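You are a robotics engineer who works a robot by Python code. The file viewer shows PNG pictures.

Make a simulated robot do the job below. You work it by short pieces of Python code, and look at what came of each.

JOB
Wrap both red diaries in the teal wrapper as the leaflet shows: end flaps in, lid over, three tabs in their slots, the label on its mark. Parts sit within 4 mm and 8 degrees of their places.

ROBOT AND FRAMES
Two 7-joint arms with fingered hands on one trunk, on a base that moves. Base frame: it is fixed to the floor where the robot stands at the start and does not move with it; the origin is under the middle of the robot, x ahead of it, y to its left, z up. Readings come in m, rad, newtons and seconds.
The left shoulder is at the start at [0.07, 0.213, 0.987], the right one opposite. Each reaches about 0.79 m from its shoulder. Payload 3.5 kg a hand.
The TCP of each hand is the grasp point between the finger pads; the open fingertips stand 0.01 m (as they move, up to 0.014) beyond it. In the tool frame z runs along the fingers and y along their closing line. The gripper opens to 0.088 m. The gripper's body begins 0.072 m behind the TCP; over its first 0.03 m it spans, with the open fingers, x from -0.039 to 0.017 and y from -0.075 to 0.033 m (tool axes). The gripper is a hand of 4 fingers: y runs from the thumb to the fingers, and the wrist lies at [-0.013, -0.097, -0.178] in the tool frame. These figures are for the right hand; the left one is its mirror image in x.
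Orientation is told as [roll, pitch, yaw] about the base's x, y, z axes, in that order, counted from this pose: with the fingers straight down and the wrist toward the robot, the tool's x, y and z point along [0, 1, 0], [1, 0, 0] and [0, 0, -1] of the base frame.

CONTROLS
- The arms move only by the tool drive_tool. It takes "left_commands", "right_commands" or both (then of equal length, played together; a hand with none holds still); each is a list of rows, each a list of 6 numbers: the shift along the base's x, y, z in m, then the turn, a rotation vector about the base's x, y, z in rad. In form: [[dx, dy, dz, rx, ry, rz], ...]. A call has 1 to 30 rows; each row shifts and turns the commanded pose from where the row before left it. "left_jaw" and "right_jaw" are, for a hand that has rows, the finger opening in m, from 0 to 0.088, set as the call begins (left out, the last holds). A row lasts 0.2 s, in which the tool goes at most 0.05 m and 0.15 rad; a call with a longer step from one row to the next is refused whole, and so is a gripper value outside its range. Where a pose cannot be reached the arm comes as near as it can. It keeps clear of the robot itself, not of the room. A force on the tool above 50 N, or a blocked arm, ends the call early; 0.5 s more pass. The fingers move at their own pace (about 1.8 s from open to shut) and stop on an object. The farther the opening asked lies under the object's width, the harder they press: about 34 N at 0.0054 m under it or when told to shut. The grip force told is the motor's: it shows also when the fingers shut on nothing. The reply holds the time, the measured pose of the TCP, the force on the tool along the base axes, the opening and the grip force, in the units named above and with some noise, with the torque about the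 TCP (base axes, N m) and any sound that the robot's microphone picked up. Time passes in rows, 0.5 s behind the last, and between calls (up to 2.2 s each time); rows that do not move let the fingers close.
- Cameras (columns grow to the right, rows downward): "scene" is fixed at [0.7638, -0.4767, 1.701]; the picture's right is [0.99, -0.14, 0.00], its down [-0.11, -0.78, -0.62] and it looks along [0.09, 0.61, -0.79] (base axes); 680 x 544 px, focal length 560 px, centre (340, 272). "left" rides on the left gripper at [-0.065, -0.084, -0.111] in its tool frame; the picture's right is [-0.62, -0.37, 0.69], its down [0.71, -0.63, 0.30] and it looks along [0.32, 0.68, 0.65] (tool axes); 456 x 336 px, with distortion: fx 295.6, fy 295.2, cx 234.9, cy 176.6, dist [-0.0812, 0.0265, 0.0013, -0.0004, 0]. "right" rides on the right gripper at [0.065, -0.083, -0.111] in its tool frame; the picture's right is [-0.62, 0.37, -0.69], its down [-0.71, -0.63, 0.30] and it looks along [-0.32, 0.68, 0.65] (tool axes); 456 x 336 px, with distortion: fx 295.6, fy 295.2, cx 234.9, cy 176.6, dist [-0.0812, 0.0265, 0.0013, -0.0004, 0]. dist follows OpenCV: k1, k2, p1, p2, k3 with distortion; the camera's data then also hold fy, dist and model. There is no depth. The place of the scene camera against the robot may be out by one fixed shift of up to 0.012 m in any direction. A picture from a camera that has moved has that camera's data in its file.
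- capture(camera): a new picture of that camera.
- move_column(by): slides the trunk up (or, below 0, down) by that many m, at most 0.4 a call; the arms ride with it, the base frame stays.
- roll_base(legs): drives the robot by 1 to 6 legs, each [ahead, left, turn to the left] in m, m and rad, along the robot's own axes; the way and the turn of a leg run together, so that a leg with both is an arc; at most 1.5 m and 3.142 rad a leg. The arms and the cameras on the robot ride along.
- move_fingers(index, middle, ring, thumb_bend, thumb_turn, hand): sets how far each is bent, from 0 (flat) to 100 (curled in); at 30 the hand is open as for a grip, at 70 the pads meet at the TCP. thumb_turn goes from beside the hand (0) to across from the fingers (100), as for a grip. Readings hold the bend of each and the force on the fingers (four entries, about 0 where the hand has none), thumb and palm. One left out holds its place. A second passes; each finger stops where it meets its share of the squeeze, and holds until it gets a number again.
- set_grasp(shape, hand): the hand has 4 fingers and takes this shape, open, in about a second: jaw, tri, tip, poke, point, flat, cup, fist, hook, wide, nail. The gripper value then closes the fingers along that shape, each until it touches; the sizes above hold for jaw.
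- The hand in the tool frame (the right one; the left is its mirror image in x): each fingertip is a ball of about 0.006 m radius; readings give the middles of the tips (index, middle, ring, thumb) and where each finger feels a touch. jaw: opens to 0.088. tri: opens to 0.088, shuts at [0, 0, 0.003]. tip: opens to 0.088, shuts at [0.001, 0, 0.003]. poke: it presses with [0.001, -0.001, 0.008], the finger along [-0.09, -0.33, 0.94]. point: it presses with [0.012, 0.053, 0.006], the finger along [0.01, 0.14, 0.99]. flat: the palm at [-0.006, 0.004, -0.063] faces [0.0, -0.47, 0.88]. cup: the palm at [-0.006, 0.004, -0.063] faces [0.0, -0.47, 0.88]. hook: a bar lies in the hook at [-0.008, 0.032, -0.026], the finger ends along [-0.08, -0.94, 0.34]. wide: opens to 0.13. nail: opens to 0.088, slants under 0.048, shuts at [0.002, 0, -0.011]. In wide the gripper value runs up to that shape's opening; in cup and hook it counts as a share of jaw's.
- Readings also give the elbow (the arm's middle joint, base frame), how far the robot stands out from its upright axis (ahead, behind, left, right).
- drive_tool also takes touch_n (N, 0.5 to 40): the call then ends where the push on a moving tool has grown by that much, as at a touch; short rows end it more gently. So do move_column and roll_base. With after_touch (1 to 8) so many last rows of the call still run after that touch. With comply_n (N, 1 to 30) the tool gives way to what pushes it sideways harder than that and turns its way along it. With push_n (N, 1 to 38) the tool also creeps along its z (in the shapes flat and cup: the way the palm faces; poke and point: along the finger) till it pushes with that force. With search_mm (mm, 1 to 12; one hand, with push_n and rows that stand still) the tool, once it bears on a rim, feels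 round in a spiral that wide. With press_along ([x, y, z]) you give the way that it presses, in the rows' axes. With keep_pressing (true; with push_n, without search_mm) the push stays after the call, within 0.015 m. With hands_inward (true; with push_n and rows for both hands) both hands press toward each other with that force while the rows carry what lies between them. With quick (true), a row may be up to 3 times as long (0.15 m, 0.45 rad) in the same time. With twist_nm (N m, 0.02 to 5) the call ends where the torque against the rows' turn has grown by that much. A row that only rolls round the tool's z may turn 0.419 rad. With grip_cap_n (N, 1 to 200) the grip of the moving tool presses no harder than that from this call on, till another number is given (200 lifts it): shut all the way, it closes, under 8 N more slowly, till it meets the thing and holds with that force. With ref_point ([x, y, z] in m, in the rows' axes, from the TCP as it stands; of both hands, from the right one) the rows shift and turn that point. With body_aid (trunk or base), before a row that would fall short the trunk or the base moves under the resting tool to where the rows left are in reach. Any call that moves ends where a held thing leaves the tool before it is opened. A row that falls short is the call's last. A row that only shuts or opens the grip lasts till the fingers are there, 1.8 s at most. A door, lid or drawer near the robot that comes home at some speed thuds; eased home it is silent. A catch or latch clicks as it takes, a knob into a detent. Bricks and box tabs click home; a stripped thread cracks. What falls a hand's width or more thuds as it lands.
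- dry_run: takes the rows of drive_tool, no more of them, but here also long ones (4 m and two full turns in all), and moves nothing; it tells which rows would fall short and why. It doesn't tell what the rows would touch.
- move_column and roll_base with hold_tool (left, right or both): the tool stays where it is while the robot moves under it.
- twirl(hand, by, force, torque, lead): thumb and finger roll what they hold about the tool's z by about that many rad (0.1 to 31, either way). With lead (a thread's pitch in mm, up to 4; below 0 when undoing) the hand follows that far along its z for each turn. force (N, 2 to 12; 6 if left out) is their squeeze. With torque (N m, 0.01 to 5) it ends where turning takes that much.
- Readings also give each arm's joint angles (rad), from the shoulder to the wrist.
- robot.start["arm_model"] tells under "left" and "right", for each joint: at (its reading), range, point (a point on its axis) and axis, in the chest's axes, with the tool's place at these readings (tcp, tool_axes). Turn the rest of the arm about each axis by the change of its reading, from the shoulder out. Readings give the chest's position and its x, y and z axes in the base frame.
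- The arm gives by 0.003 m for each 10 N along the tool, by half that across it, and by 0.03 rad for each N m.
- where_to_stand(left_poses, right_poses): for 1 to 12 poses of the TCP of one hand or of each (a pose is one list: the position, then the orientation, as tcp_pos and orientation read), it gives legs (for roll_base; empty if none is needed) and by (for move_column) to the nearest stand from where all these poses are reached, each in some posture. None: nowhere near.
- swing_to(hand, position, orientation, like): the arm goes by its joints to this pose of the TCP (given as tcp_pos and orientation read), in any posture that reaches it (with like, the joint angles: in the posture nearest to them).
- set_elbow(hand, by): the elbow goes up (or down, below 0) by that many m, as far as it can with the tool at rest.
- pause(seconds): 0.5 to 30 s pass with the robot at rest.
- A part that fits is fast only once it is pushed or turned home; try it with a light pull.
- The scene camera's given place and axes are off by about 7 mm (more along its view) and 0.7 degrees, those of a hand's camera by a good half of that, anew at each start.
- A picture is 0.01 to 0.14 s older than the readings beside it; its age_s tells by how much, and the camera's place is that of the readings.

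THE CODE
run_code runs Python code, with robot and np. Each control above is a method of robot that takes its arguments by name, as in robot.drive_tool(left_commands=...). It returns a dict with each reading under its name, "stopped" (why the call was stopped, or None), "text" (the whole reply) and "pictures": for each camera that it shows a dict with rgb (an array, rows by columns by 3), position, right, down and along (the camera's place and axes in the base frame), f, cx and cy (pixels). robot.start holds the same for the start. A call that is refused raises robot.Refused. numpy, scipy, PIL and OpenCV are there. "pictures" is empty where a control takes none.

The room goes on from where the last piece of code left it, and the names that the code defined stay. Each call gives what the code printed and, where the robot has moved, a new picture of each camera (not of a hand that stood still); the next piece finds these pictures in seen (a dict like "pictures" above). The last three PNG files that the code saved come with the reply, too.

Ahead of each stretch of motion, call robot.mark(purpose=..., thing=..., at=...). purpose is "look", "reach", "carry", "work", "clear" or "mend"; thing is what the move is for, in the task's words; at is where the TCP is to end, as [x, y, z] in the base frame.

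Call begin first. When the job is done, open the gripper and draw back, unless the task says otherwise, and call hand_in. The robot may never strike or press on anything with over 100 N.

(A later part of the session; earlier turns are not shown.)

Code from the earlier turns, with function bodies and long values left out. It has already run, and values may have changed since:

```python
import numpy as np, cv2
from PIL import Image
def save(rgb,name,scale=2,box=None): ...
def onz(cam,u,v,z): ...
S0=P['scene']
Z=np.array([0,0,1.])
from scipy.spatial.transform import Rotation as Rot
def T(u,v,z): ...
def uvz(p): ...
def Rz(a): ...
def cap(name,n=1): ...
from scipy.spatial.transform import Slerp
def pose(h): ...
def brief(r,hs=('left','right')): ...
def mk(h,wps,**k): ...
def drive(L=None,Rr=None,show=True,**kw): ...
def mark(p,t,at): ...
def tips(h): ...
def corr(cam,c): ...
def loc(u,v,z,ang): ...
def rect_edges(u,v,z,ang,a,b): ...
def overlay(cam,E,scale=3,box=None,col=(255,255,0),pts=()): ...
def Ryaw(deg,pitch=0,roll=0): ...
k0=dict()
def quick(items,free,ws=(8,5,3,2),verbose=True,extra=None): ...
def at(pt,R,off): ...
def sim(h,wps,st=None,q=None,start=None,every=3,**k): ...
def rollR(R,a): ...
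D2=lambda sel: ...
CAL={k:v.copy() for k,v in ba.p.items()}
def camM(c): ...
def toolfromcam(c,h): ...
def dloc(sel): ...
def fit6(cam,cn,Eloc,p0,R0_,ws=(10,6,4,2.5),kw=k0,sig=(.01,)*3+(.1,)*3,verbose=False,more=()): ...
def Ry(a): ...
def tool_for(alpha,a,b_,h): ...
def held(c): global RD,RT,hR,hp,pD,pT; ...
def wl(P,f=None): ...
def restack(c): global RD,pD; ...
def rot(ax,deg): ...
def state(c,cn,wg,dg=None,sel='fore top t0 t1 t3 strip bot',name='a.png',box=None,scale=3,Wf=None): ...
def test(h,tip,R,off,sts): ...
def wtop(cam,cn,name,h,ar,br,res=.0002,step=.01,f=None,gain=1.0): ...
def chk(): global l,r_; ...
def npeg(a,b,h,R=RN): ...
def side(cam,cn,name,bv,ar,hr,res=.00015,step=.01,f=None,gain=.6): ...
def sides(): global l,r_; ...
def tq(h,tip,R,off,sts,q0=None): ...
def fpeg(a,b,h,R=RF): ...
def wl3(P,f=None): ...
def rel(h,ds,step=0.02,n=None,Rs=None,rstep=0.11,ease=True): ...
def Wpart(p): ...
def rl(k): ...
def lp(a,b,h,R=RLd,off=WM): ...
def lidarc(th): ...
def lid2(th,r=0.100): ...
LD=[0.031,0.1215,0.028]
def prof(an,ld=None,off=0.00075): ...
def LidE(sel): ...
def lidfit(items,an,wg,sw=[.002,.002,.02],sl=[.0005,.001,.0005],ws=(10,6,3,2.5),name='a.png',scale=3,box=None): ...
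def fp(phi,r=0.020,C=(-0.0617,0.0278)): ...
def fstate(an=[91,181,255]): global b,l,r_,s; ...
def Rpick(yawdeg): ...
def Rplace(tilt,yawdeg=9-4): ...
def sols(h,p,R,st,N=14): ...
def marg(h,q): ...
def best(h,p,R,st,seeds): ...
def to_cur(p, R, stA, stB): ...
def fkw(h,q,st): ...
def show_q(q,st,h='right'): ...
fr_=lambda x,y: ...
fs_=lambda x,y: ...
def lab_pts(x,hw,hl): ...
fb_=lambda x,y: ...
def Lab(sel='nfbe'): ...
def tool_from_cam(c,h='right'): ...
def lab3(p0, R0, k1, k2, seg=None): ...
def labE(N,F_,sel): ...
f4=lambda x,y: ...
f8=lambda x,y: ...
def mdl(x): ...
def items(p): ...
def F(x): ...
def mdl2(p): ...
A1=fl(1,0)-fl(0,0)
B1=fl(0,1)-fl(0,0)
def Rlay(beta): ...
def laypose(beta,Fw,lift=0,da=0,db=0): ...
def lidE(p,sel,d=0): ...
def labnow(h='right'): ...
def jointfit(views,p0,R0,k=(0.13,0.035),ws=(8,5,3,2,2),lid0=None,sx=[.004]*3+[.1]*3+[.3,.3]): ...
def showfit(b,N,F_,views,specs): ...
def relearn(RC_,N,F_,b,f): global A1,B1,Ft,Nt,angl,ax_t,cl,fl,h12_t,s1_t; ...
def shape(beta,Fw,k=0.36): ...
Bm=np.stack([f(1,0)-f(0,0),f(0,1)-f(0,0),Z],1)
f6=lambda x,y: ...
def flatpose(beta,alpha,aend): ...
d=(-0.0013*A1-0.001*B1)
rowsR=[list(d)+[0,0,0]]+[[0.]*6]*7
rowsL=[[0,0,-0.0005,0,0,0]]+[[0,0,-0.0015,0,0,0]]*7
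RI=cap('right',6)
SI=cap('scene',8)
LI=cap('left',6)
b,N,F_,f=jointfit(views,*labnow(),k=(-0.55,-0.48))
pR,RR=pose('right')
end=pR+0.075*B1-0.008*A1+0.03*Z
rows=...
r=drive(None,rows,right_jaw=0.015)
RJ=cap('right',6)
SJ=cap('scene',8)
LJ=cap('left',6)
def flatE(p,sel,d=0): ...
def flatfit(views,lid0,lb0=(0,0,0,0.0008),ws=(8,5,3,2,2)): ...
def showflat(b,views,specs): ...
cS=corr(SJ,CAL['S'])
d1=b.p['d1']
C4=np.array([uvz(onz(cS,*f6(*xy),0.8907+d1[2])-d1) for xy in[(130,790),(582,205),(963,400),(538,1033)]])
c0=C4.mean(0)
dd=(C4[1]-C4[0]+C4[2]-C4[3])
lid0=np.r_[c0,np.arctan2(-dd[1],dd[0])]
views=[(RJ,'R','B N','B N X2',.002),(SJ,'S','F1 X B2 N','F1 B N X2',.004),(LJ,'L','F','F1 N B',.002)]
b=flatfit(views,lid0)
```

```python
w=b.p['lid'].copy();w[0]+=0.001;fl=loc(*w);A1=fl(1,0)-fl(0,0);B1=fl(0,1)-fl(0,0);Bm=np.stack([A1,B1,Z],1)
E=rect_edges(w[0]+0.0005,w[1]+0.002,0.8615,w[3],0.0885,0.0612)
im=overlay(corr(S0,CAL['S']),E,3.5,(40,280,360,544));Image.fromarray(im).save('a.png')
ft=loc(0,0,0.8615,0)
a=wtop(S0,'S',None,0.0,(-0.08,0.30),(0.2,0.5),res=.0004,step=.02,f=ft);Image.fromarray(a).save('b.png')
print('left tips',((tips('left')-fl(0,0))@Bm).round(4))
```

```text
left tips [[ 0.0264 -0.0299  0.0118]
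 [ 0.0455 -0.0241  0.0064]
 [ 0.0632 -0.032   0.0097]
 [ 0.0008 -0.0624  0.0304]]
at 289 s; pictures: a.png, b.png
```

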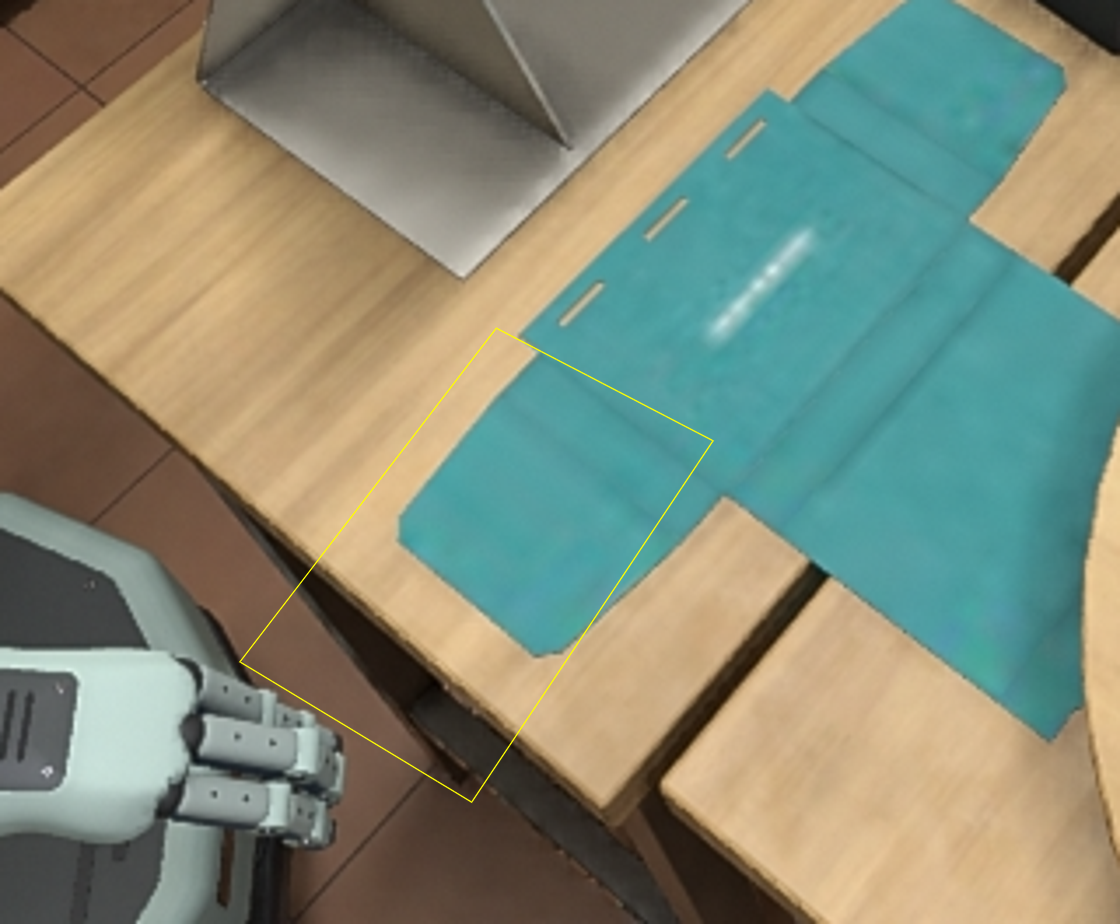

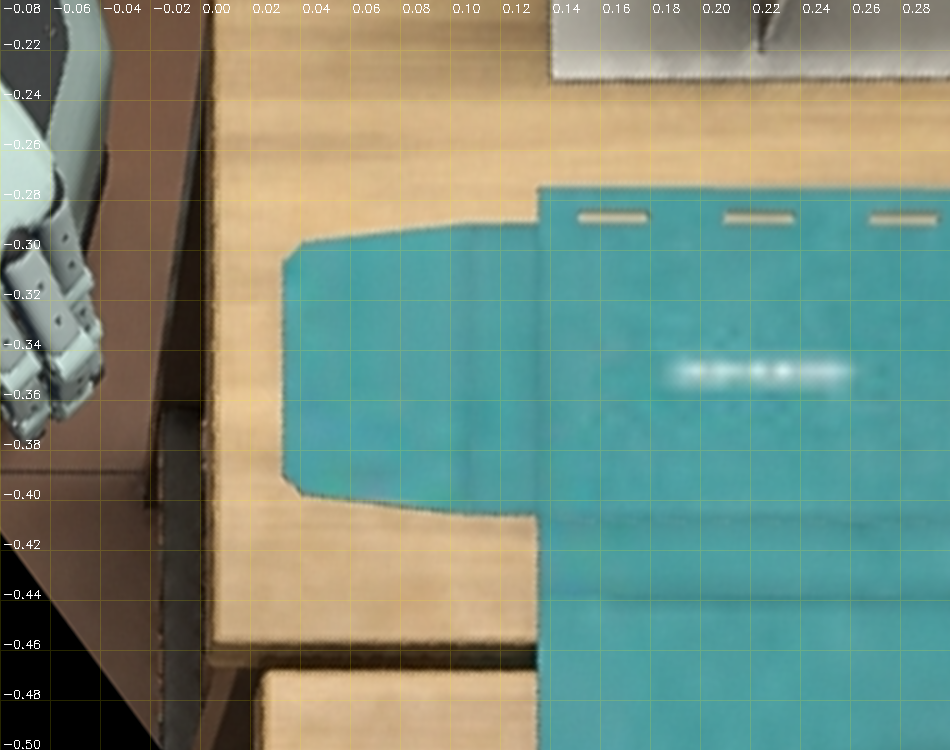

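```python
FM=np.array([0.0088,0.0885,-0.0155]);ZC=0.8968-w[2]
def Lpose(a,b_,yaw,h=0,pitch=0.0,F=None):
    R=Ryaw(yaw,pitch);return at((F or fl)(a,b_,ZC+h),R,FM),R
q=sim('left',[Lpose(0,0,-18,0.004)],every=9)
q=sim('left',[Lpose(-0.031,0,-2,0.004)],q=q,start=Lpose(0,0,-18,0.004),every=9)
q=sim('left',[Lpose(0.069,0,28,0.004)],q=q,start=Lpose(-0.031,0,-2,0.004),every=9)
fend=loc(0.21,0.346,w[2],0.0)
q=sim('left',[Lpose(0.069,0,22,0,F=fend)],q=q,start=Lpose(0.069,0,28,0.004),every=2)
pR,RR=pose('right')
Rend=Rot.from_rotvec(-B1*0).as_matrix()@Rlay(np.radians(35))
wR=[(T(0.0,0.53,1.02),Rend)]
sim('right',wR,every=2)
```

```text
0 [ 2.12  0.62  0.75  1.7   0.34 -0.51 -1.6 ] 0.0000 0.000 tcp [0.068 0.22  0.88 ] j6 [0.06 0.12 1.06] j5 [0.02 0.09 1.11] elb [-0.14 -0.03  1.2 ]
3 [ 2.2   0.65  0.82  2.09  0.41 -0.08 -1.23] 0.0000 0.000 tcp [0.005 0.261 0.885] j6 [-0.03  0.17  1.06] j5 [-0.05  0.13  1.12] elb [-0.16 -0.04  1.22]
0 [ 2.2   0.65  0.82  2.09  0.41 -0.08 -1.23] 0.0000 0.000 tcp [0.005 0.261 0.885] j6 [-0.03  0.17  1.06] j5 [-0.05  0.13  1.12] elb [-0.16 -0.04  1.22]
3 [ 2.27  0.55  0.87  2.34  0.54  0.26 -0.74] 0.0000 0.000 tcp [-0.044  0.282  0.885] j6 [-0.1   0.2   1.06] j5 [-0.11  0.17  1.13] elb [-0.15 -0.02  1.24]
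0 [ 2.27  0.55  0.87  2.34  0.54  0.26 -0.74] 0.0000 0.000 tcp [-0.044  0.282  0.885] j6 [-0.1   0.2   1.06] j5 [-0.11  0.17  1.13] elb [-0.15 -0.02  1.24]
6 [ 2.23  0.23  0.92  2.05  0.79  0.27 -0.11] 0.0000 0.000 tcp [0.034 0.308 0.885] j6 [-0.05  0.27  1.06] j5 [-0.08  0.26  1.13] elb [-0.13  0.08  1.25]
0 [ 2.23  0.23  0.92  2.05  0.79  0.27 -0.11] 0.0000 0.000 tcp [0.034 0.308 0.885] j6 [-0.05  0.27  1.06] j5 [-0.08  0.26  1.13] elb [-0.13  0.08  1.25]
2 [ 2.17  0.22  0.89  1.86  0.71  0.19 -0.29] 0.0000 0.000 tcp [0.081 0.311 0.884] j6 [-0.01  0.27  1.06] j5 [-0.04  0.25  1.13] elb [-0.12  0.08  1.24]
4 [ 2.08  0.16  0.84  1.54  0.61  0.03 -0.49] 0.0000 0.000 tcp [0.147 0.316 0.882] j6 [0.06 0.27 1.06] j5 [0.02 0.25 1.12] elb [-0.1   0.1   1.22]
6 [ 2.    0.09  0.81  1.27  0.56 -0.11 -0.61] 0.0000 0.000 tcp [0.194 0.32  0.881] j6 [0.11 0.27 1.06] j5 [0.06 0.26 1.11] elb [-0.09  0.12  1.19]
0 [ 1.8   0.75  1.18  1.48  0.68 -1.25  1.69] 0.0000 0.000 tcp [0.029 0.419 0.955] j6 [0.09 0.6  1.03] j5 [0.05 0.62 1.09] elb [-0.14  0.73  1.13]
2 [ 1.97  0.84  1.04  1.54  0.7  -1.28  1.5 ] 0.0000 0.000 tcp [0.018 0.46  0.979] j6 [0.07 0.64 1.06] j5 [0.03 0.65 1.12] elb [-0.17  0.75  1.16]
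4 [ 2.21  0.91  0.82  1.57  0.75 -1.35  1.23] 0.0000 0.000 tcp [0.004 0.513 1.01 ] j6 [0.05 0.69 1.1 ] j5 [0.   0.69 1.16] elb [-0.2   0.77  1.19]
5 [ 2.3   0.92  0.73  1.57  0.76 -1.37  1.13] 0.0000 0.000 tcp [-0.    0.53  1.02] j6 [0.04 0.71 1.11] j5 [-0.    0.7   1.17] elb [-0.21  0.77  1.2 ]
at 289 s; pictures: none, as the robot has not moved
```

```python
def press(F=7,depth=0.014):
    n=int(depth/0.002)
    return drive([[0,0,-0.002,0,0,0]]*n,None,touch_n=F)
def hop(tgt,up=0.012,n=None):
    p,R=pose('left');p1,R1=tgt;sl=Slerp([0,1],Rot.from_matrix([R,R1]))
    m1=p+0.12*(p1-p);m1[2]=p[2]+up*.8;m2=p+0.6*(p1-p);m2[2]=p[2]+up
    return mk('left',[(m1,sl(.12).as_matrix()),(m2,sl(.6).as_matrix()),(p1,R1)],step=0.016,rstep=0.09,n=n)
t1=Lpose(0.001,0,-22,0.004)
rowsL=hop(t1);rowsR=mk('right',wR,step=0.03,n=max(len(rowsL),7))
mark('work','label',Lpose(0.001,0,-22,0)[0])
r=drive(rowsL,rowsR,right_jaw=0.06)
print('tips',((tips('left')-fl(0,0))@Bm).round(4))
if not r['stopped']:
    r=press();print('tips',((tips('left')-fl(0,0))@Bm).round(4))
SK=cap('scene',6);save(SK['rgb'],'a.png',6,(80,330,270,510))
```

```text
t 290.5 stopped: None
  left uvz [0.0121 0.2546 0.8816] ori [0.004, 0.008, -0.388] F [-0.2, -0.1, 0.5] T [-0.02, 0.02, -0.01] w 0.0306 gf 0.1 ff [0.1, 0.0, 0.1, 0.1, 0.1, 0.0] q [2.203, 0.649, 0.794, 2.044, 0.391, -0.152, -1.316]
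  right uvz [0.0001 0.5297 1.0206] ori [-1.588, 1.164, -2.282] F [0.0, -0.4, -0.6] T [0.01, -0.02, 0.01] w 0.0573 gf 0.0 ff [0.0, 0.0, 0.0, 0.1, 0.0, 0.0] q [2.306, 0.922, 0.733, 1.581, 0.763, -1.367, 1.143]
  > left joints allow a turn about the tool's z of: [2.269, -2.793]
  > right joints allow a turn about the tool's z of: [0.873, -3.491]
tips [[-0.0184 -0.004   0.0121]
 [ 0.003   0.0023  0.0098]
 [ 0.0173 -0.0129  0.0103]
 [-0.0497 -0.0309  0.0309]]
t 292.2 stopped: stopped in row 6 (left hand): the force on the tool changed by as much as was asked; the commanded pose now lies on the row's line, as far along as the tool got
  left uvz [0.0148 0.2592 0.8796] ori [0.009, -0.025, -0.388] F [1.5, -1.3, 4.5] T [-0.11, -0.37, -0.06] w 0.0306 gf 2.8 ff [0.1, 4.8, 0.1, 0.0, 0.1, 0.0] q [2.187, 0.663, 0.791, 2.051, 0.36, -0.126, -1.333]
  > left joints allow a turn about the tool's z of: [2.269, -2.793]
  > stopped in row 6 (left hand): the force on the tool changed by as much as was asked; the commanded pose now lies on the row's line, as far along as the tool got
tips [[-0.0167  0.0002  0.0127]
 [ 0.0035  0.0001  0.0055]
 [ 0.019  -0.0087  0.0112]
 [-0.0483 -0.0273  0.0303]]
at 292 s; pictures: scene, right, left, a.png
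```

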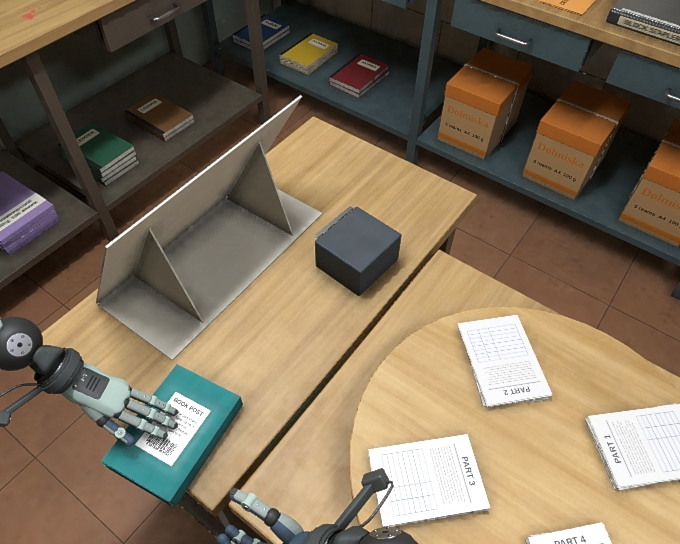

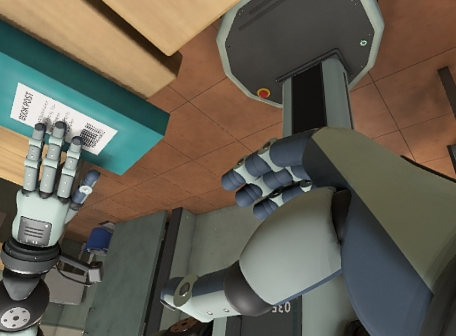

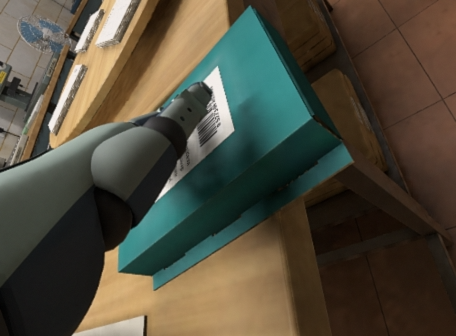

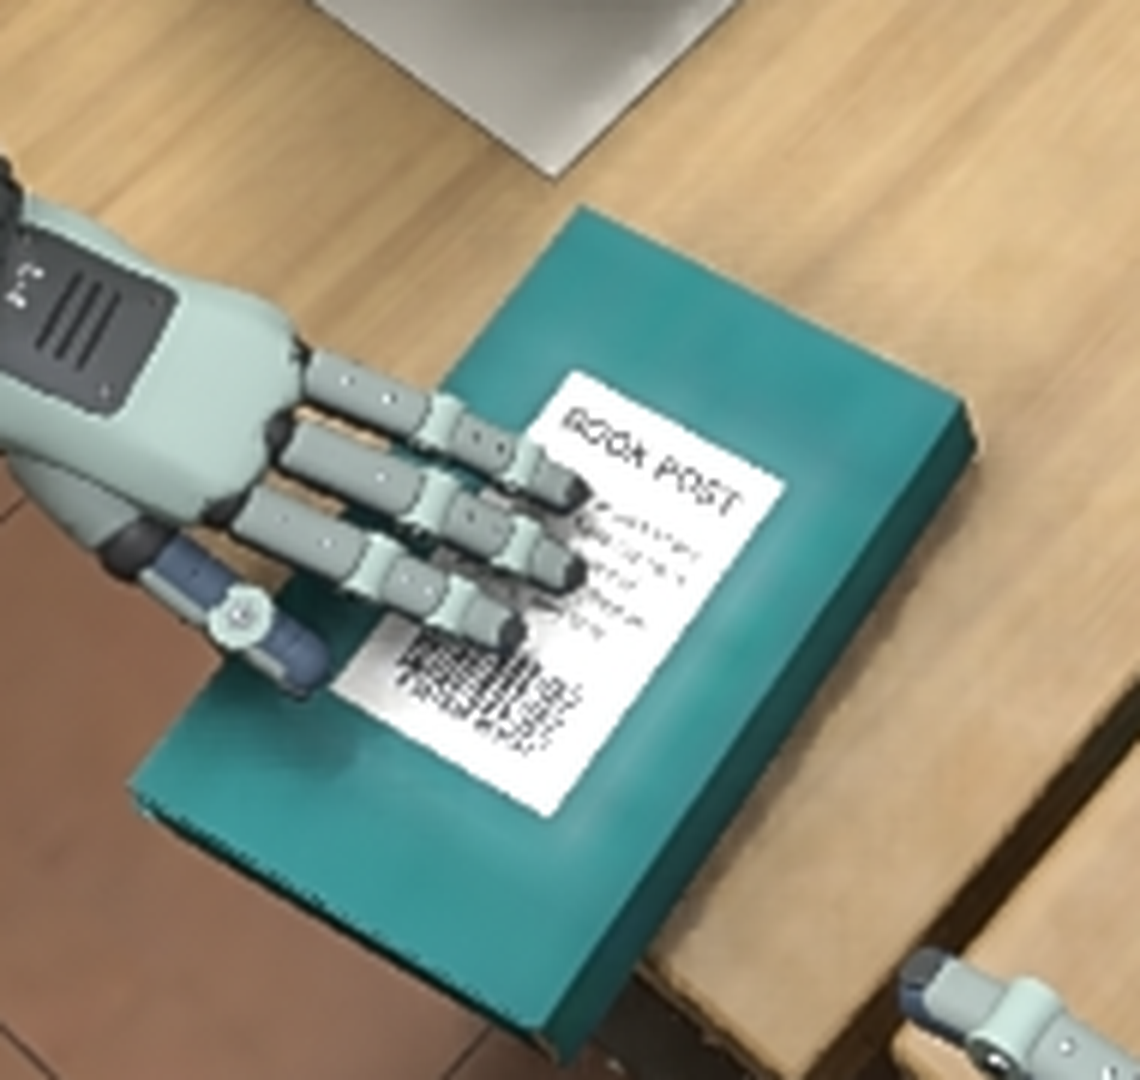

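```python
t2=Lpose(-0.032,-0.002,-16,0.005)
mark('work','label',Lpose(-0.032,-0.002,-16,0)[0])
r=drive(hop(t2,up=0.014),None)
print('tips',((tips('left')-fl(0,0))@Bm).round(4))
if not r['stopped']:
    r=press(depth=0.016);print('tips',((tips('left')-fl(0,0))@Bm).round(4))
SK=cap('scene',6);save(SK['rgb'],'a.png',6,(80,330,270,510))
RK=cap('right',6);save(RK['rgb'],'b.png',5,(0,30,200,200))
```

```text
t 293.6 stopped: None
  left uvz [-0.0334  0.2619  0.8833] ori [-0.005, 0.027, -0.273] F [-0.2, 0.3, 0.2] T [-0.01, -0.05, 0.02] w 0.0306 gf 0.2 ff [0.0, 0.3, 0.0, 0.1, 0.0, 0.0] q [2.269, 0.651, 0.803, 2.246, 0.447, 0.023, -1.101]
  > left joints allow a turn about the tool's z of: [2.443, -2.793]
tips [[-0.0547 -0.0052  0.0123]
 [-0.0352 -0.0054  0.006 ]
 [-0.0203 -0.0182  0.0102]
 [-0.0887 -0.028   0.0319]]
t 295.3 stopped: stopped in row 6 (left hand): the force on the tool changed by as much as was asked; the commanded pose now lies on the row's line, as far along as the tool got
  left uvz [-0.0315  0.2657  0.8792] ori [-0.001, 0.004, -0.272] F [0.8, -0.5, 4.5] T [-0.07, -0.32, -0.09] w 0.0306 gf 2.1 ff [0.0, 4.4, 0.1, 0.1, 0.0, 0.1] q [2.253, 0.661, 0.796, 2.246, 0.422, 0.047, -1.126]
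  > left joints allow a turn about the tool's z of: [2.443, -2.793]
  > stopped in row 6 (left hand): the force on the tool changed by as much as was asked; the commanded pose now lies on the row's line, as far along as the tool got
tips [[-0.0536 -0.0016  0.0101]
 [-0.0334 -0.0025  0.0042]
 [-0.0192 -0.0146  0.0081]
 [-0.0878 -0.0248  0.0288]]
at 295 s; pictures: scene, left, a.png, b.png
```

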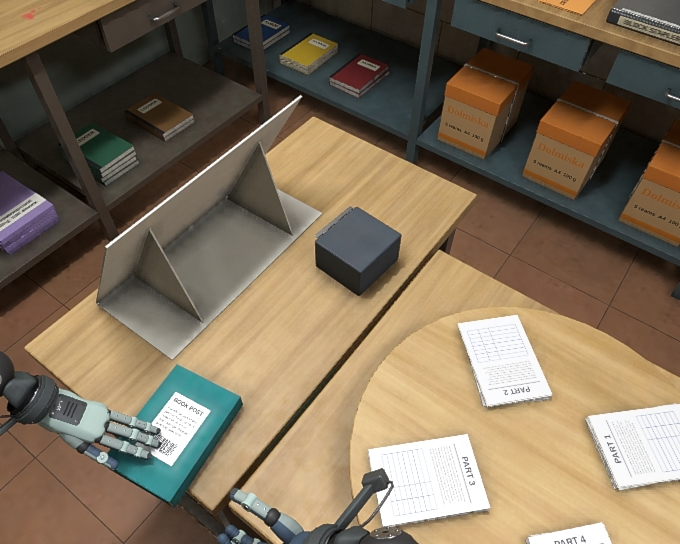

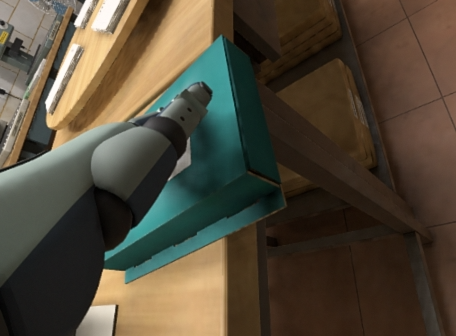

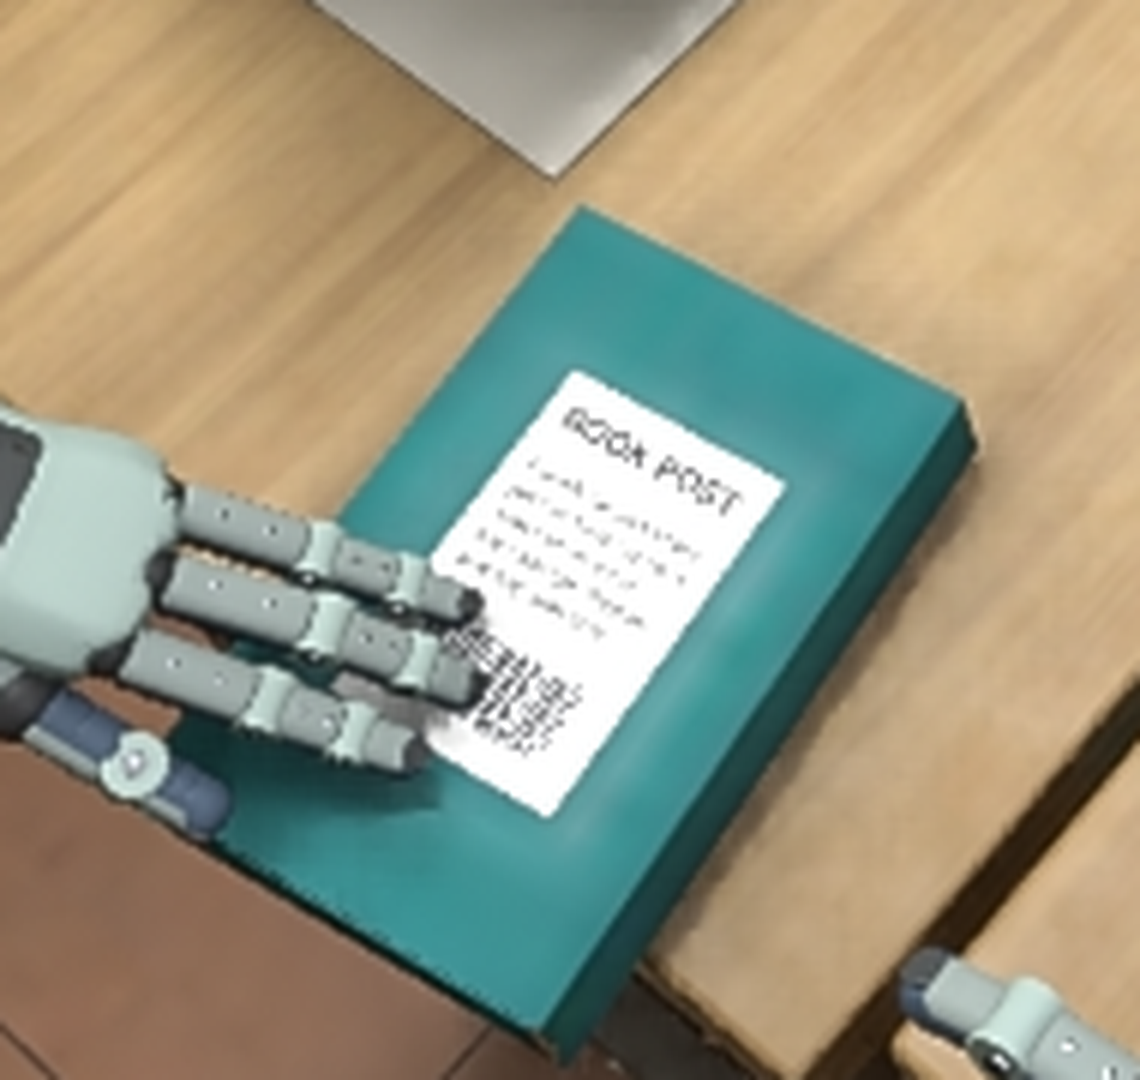

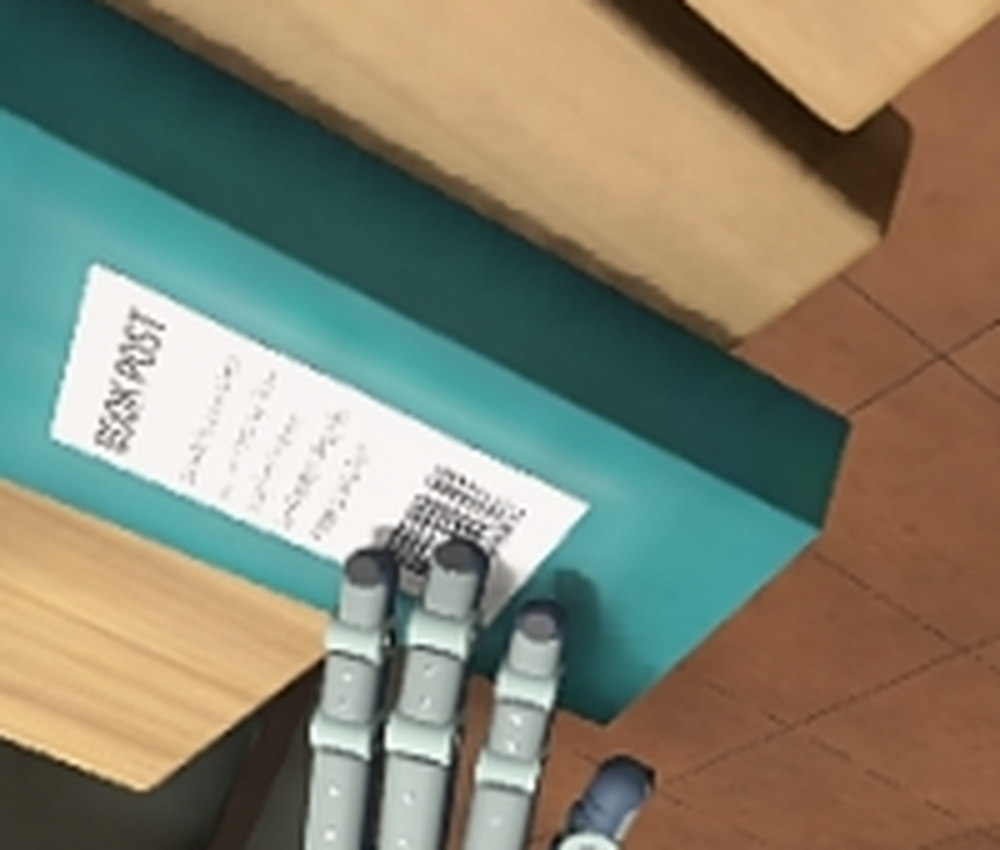

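```python
LK=cap('left',6);save(LK['rgb'],'b.png',4,(90,20,330,300))
p,R=pose('left');Rc=Ryaw(-15.6,0.027);pc=p-0.004*Z-0.002*(R[:,1])
t3=Lpose(0.068,0.0,26,0.006);sl=Slerp([0,1],Rot.from_matrix([Rc,t3[1]]))
m1=pc+0.06*(t3[0]-pc);m1[2]=p[2]+0.012;m2=pc+0.6*(t3[0]-pc);m2[2]=p[2]+0.018
rows=mk('left',[(m1,sl(.08).as_matrix()),(m2,sl(.6).as_matrix()),t3],step=0.018,rstep=0.11,start=(pc,Rc));print(len(rows))
mark('reach','teal wrapper',Lpose(0.068,0,26,0)[0])
r=drive(rows,None)
print('tips',((tips('left')-fl(0,0))@Bm).round(4))
if not r['stopped']:
    r=press(F=9,depth=0.02);print('tips',((tips('left')-fl(0,0))@Bm).round(4))
SK=cap('scene',6);save(SK['rgb'],'a.png',6,(80,330,270,510))
```

```text
9
t 298.1 stopped: None
  left uvz [0.0332 0.3023 0.8913] ori [-0.007, 0.003, 0.449] F [-0.3, 0.0, 1.5] T [-0.03, -0.01, 0.0] w 0.0306 gf 0.0 ff [0.1, 0.0, 0.0, 0.0, 0.0, 0.1] q [2.272, 0.258, 0.887, 2.082, 0.735, 0.258, -0.162]
  > left joints allow a turn about the tool's z of: [3.316, -1.396]
tips [[ 0.0531  0.0115  0.0223]
 [ 0.0683 -0.002   0.0168]
 [ 0.0703 -0.021   0.0201]
 [ 0.0121  0.0166  0.0412]]
t 301.0 stopped: stopped in row 10 (left hand): the force on the tool changed by as much as was asked; the commanded pose now lies on the row's line, as far along as the tool got
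  left uvz [0.0366 0.3046 0.8762] ori [-0.005, -0.025, 0.451] F [-1.3, -0.9, 2.3] T [0.13, -0.22, 0.04] w 0.0306 gf 1.5 ff [0.1, 3.1, 0.1, 0.1, 0.0, 0.0] q [2.225, 0.251, 0.874, 2.084, 0.728, 0.339, -0.162]
  > left joints allow a turn about the tool's z of: [3.142, -1.396]
  > stopped in row 10 (left hand): the force on the tool changed by as much as was asked; the commanded pose now lies on the row's line, as far along as the tool got
tips [[ 0.0556  0.014   0.0095]
 [ 0.0712  0.0009  0.0045]
 [ 0.0729 -0.0185  0.0074]
 [ 0.0142  0.0189  0.0273]]
at 301 s; pictures: scene, left, b.png, a.png
```

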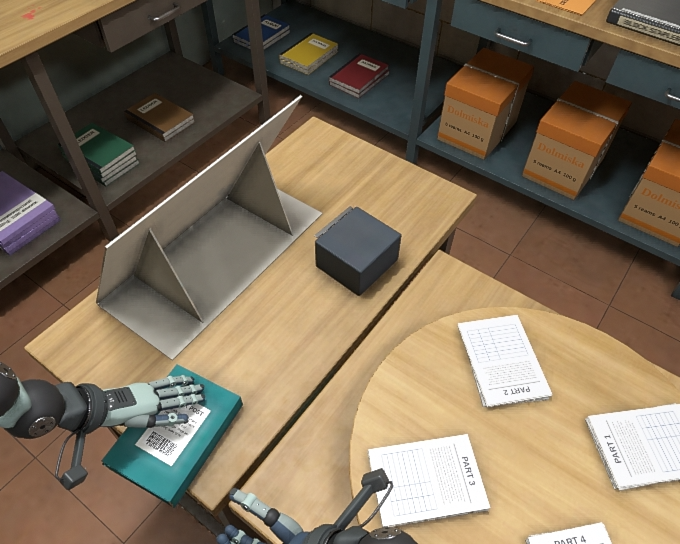

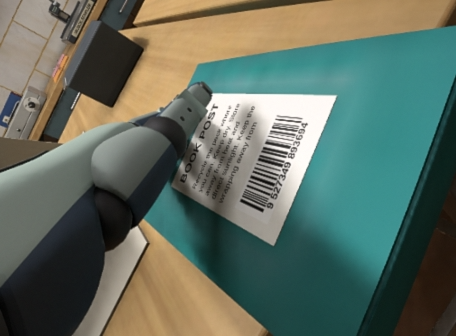

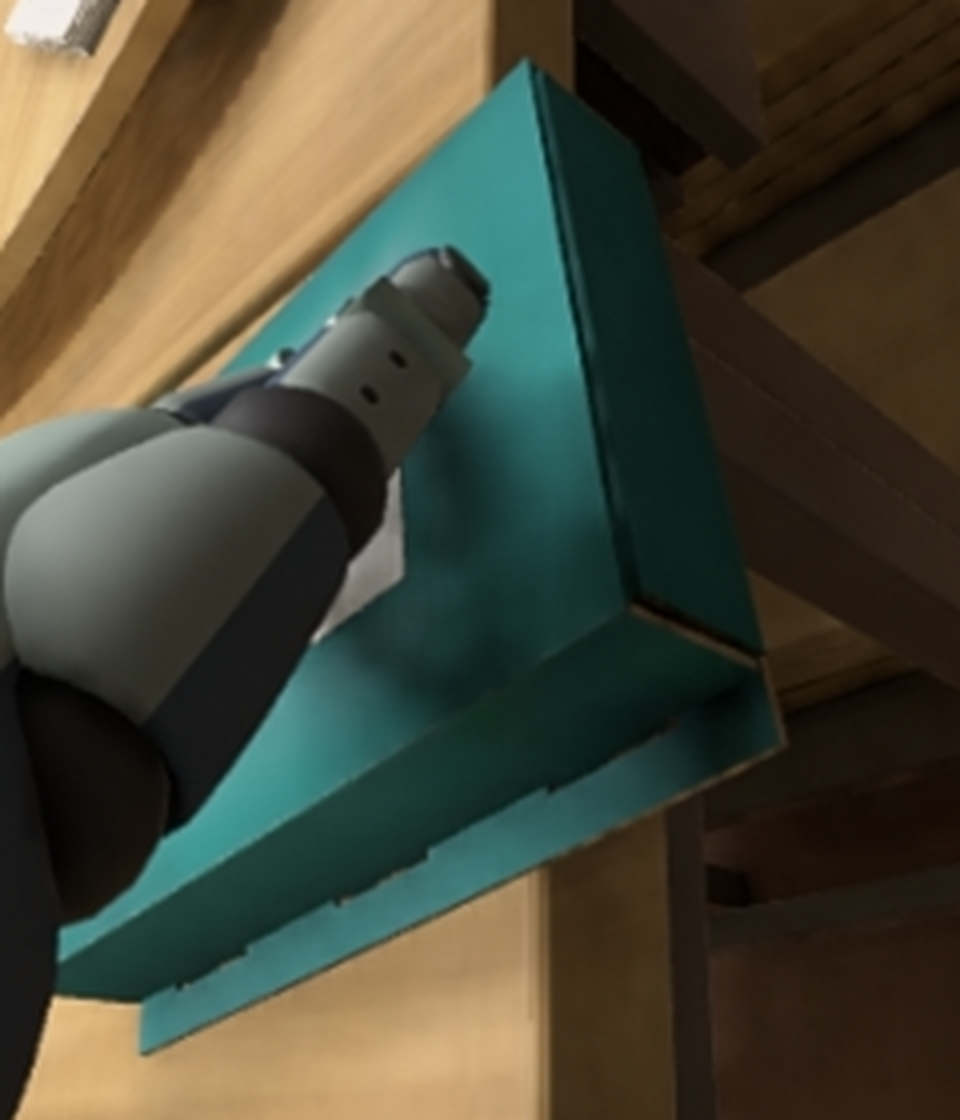

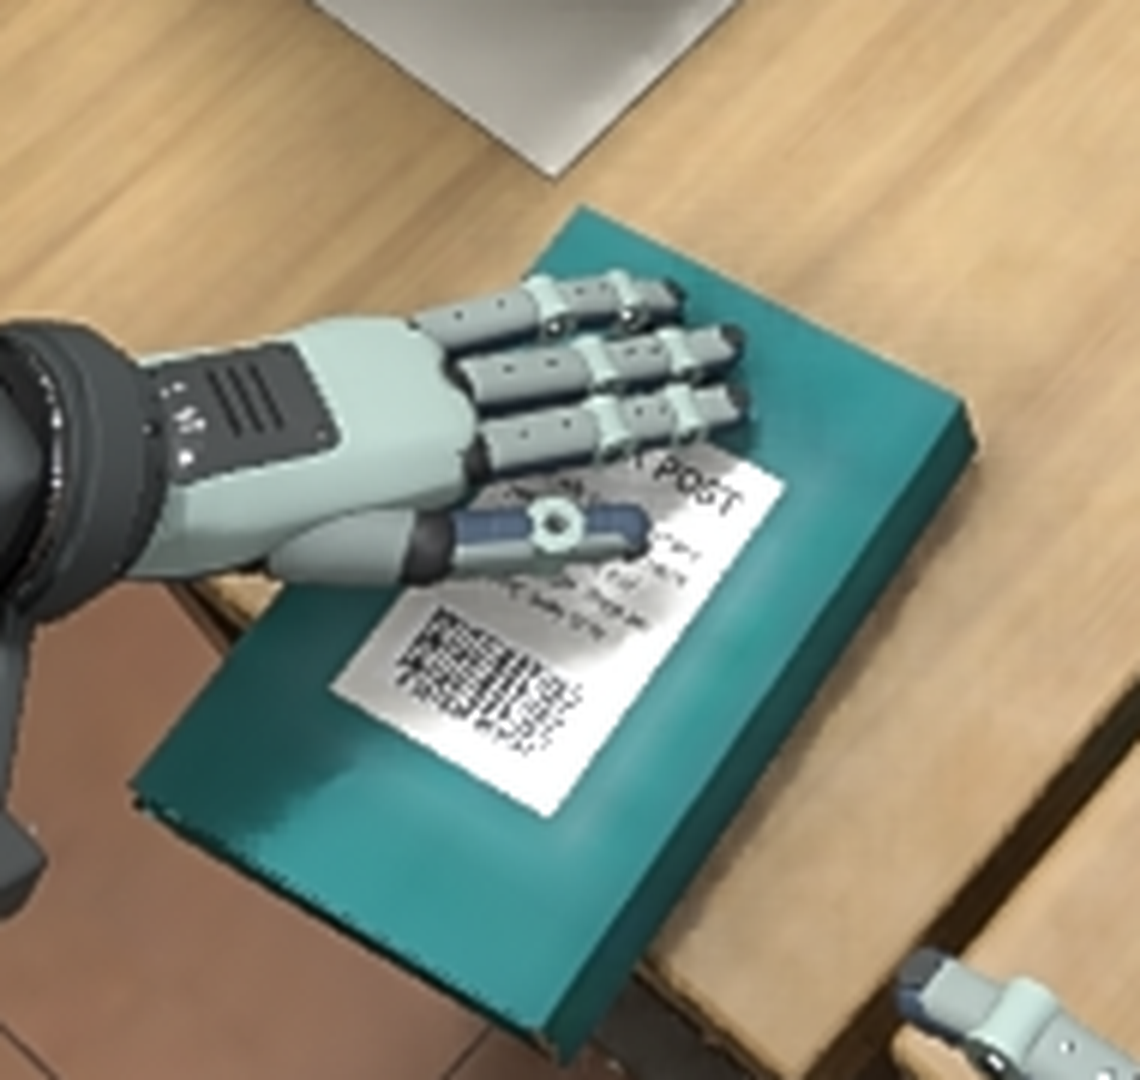

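```python
p,R=pose('left');tip=tips('left')[1];off=R.T@(tip-p)
def dp(u,v,dz,dy):
    R1=Rz(np.radians(dy))@R;return at(T(u,v,tip[2]+dz),R1,off),R1
tu=uvz(tip);print(tu)
wps=[dp(tu[0]+0.006,tu[1]+0.002,-0.0035,0),dp(0.175,0.339,-0.004,-3),dp(0.283,0.346,-0.004,-7)]
rows=[[0,0,-0.0,0,0,0]][:0]+mk('left',wps,step=0.013);print(len(rows))
print(robot.dry_run(left_commands=rows)['text'])
mark('work','teal wrapper',wps[-1][0])
r=drive(rows,None)
print(uvz(tips('left')).round(4))
SK=cap('scene',6);save(SK['rgb'],'a.png',4.5,(80,260,330,510))
```

```text
[0.1239 0.3255 0.895 ]
15
every row is in reach
left fingertips at the last pose, as now bent (base frame): [[0.742, 0.02, 0.893], [0.744, 0.041, 0.888], [0.73, 0.055, 0.891], [0.718, -0.013, 0.911]]
t 304.5 stopped: None
  left uvz [0.1981 0.313  0.8699] ori [-0.005, 0.003, 0.329] F [0.0, 0.2, 0.0] T [-0.01, 0.03, -0.02] w 0.03 gf 0.1 ff [0.1, 0.0, 0.1, 0.0, 0.0, 0.0] q [2.0, 0.106, 0.761, 1.272, 0.478, -0.133, -0.646]
  > left joints allow a turn about the tool's z of: [1.047, -1.047]
[[0.2658 0.3573 0.8907]
 [0.2822 0.3439 0.8856]
 [0.2842 0.3252 0.889 ]
 [0.2268 0.3647 0.9102]]
at 304 s; pictures: scene, left, a.png
```

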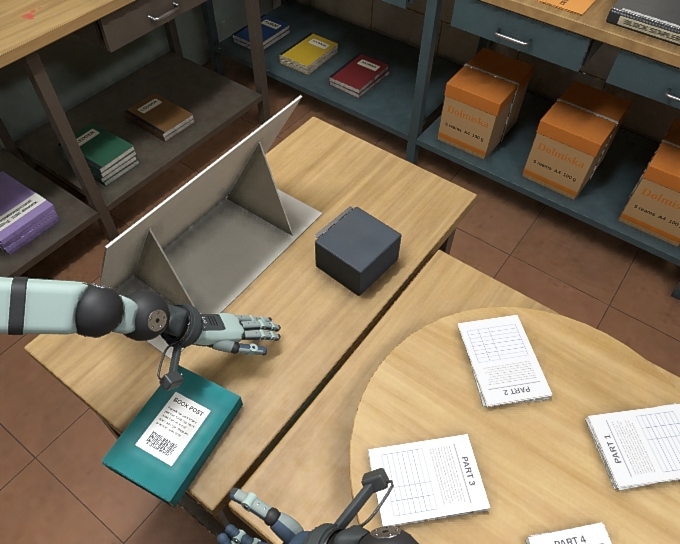

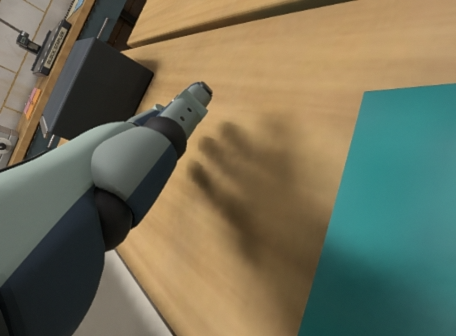

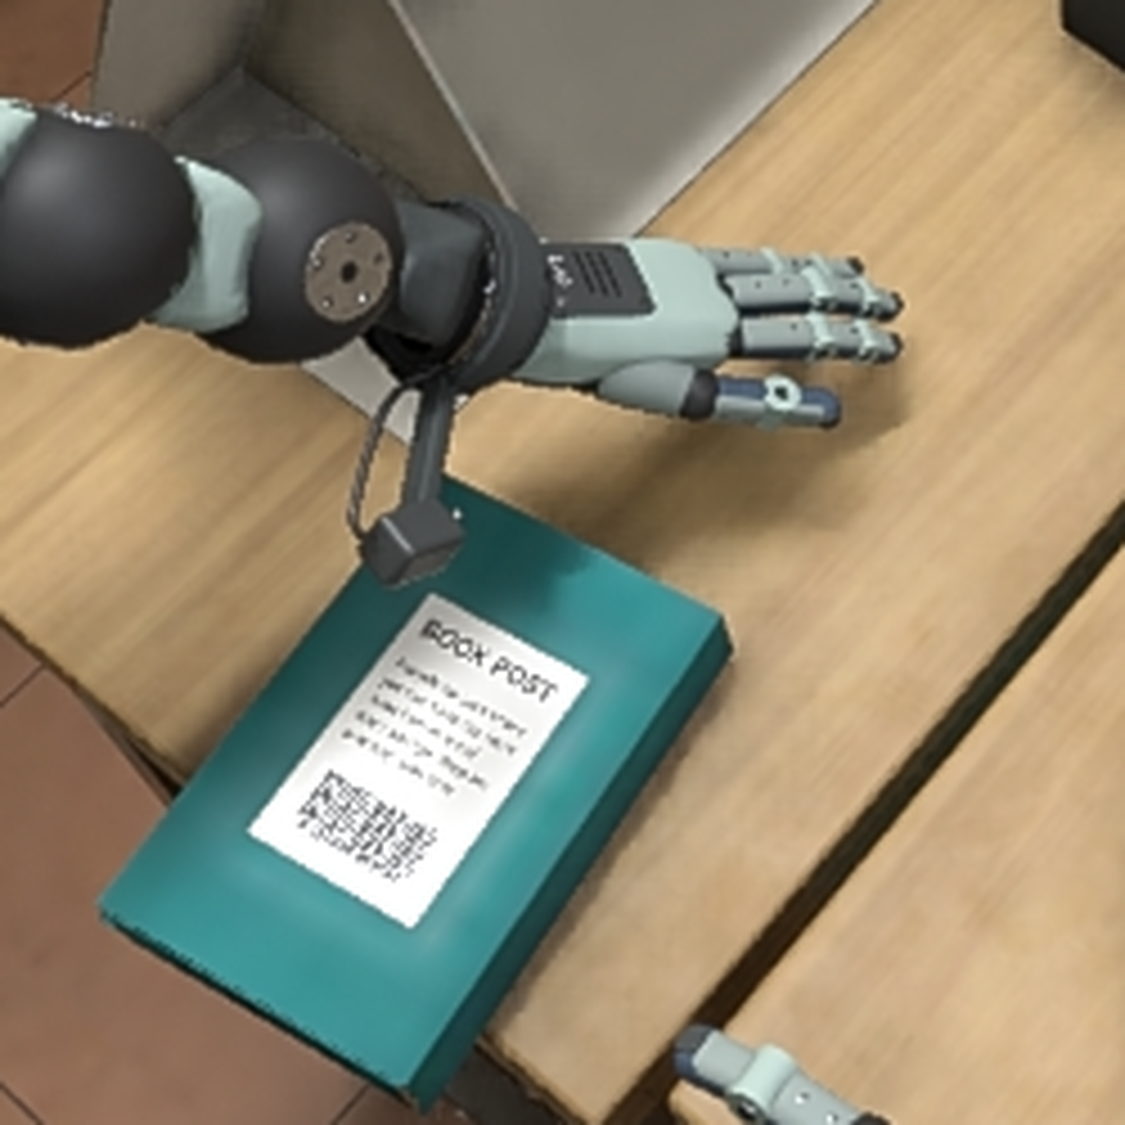

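```python
SM=cap('scene',10);RM=cap('right',6);LM=cap('left',6)
def sfit(S_,sel,sl,lid0):
    b=quick([(S_,'S',lambda p:lidE(p,sel),k0),(S_,'S',lambda p:flatE(p,sl),k0)],dict(lid=(lid0,[.005,.005,1e-5,.05]),lh=([0.0882,0.0613],[.0003,.0004]),lb=([0,0,0,0.0008],[.005,.005,.1,1e-5]),ls=([0.048,0.0333],[.0005,.0005])),ws=(4,3,2,1.5),verbose=False)
    print('lid',b.p['lid'].round(4),b.p['lh'].round(4),'label',b.p['lb'].round(4),b.p['ls'].round(4));return b
l0=np.array([0.0543,0.3335,0.8937,0.158])
b1=sfit(SJ,'F1 X B2','F1 B N X2',l0);b2=sfit(SM,'F1 X B','F B N X',l0)
ft=loc(0,0,0.8625,0)
a=wtop(SM,'S',None,0.0,(-0.06,0.16),(0.2,0.48),res=.00025,step=.01,f=ft);Image.fromarray(a).save('a.png')
f2=loc(*b2.p['lid'])
for nm,a_,b_ in[('near tab lead',-0.043,-0.0605),('near bar lead',-0.073,-0.0605),('back-wall near end',-0.0885,0.061)]: print(nm,uvz(f2(a_,b_)).round(4))
save(RM['rgb'],'b.png',2.5)
print(LD)
```

```text
lid [0.0543 0.3363 0.8937 0.1537] [0.0882 0.0614] label [ 0.0003  0.0009 -0.0069  0.0008] [0.048  0.0336]
lid [0.0546 0.3365 0.8937 0.1581] [0.0882 0.0614] label [ 0.      0.0006 -0.0095  0.0008] [0.0479 0.0336]
near tab lead [0.0026 0.2835 0.8937]
near bar lead [-0.027   0.2883  0.8937]
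back-wall near end [-0.0232  0.4107  0.8937]
[0.031, 0.1215, 0.028]
at 304 s; pictures: a.png, b.png
```

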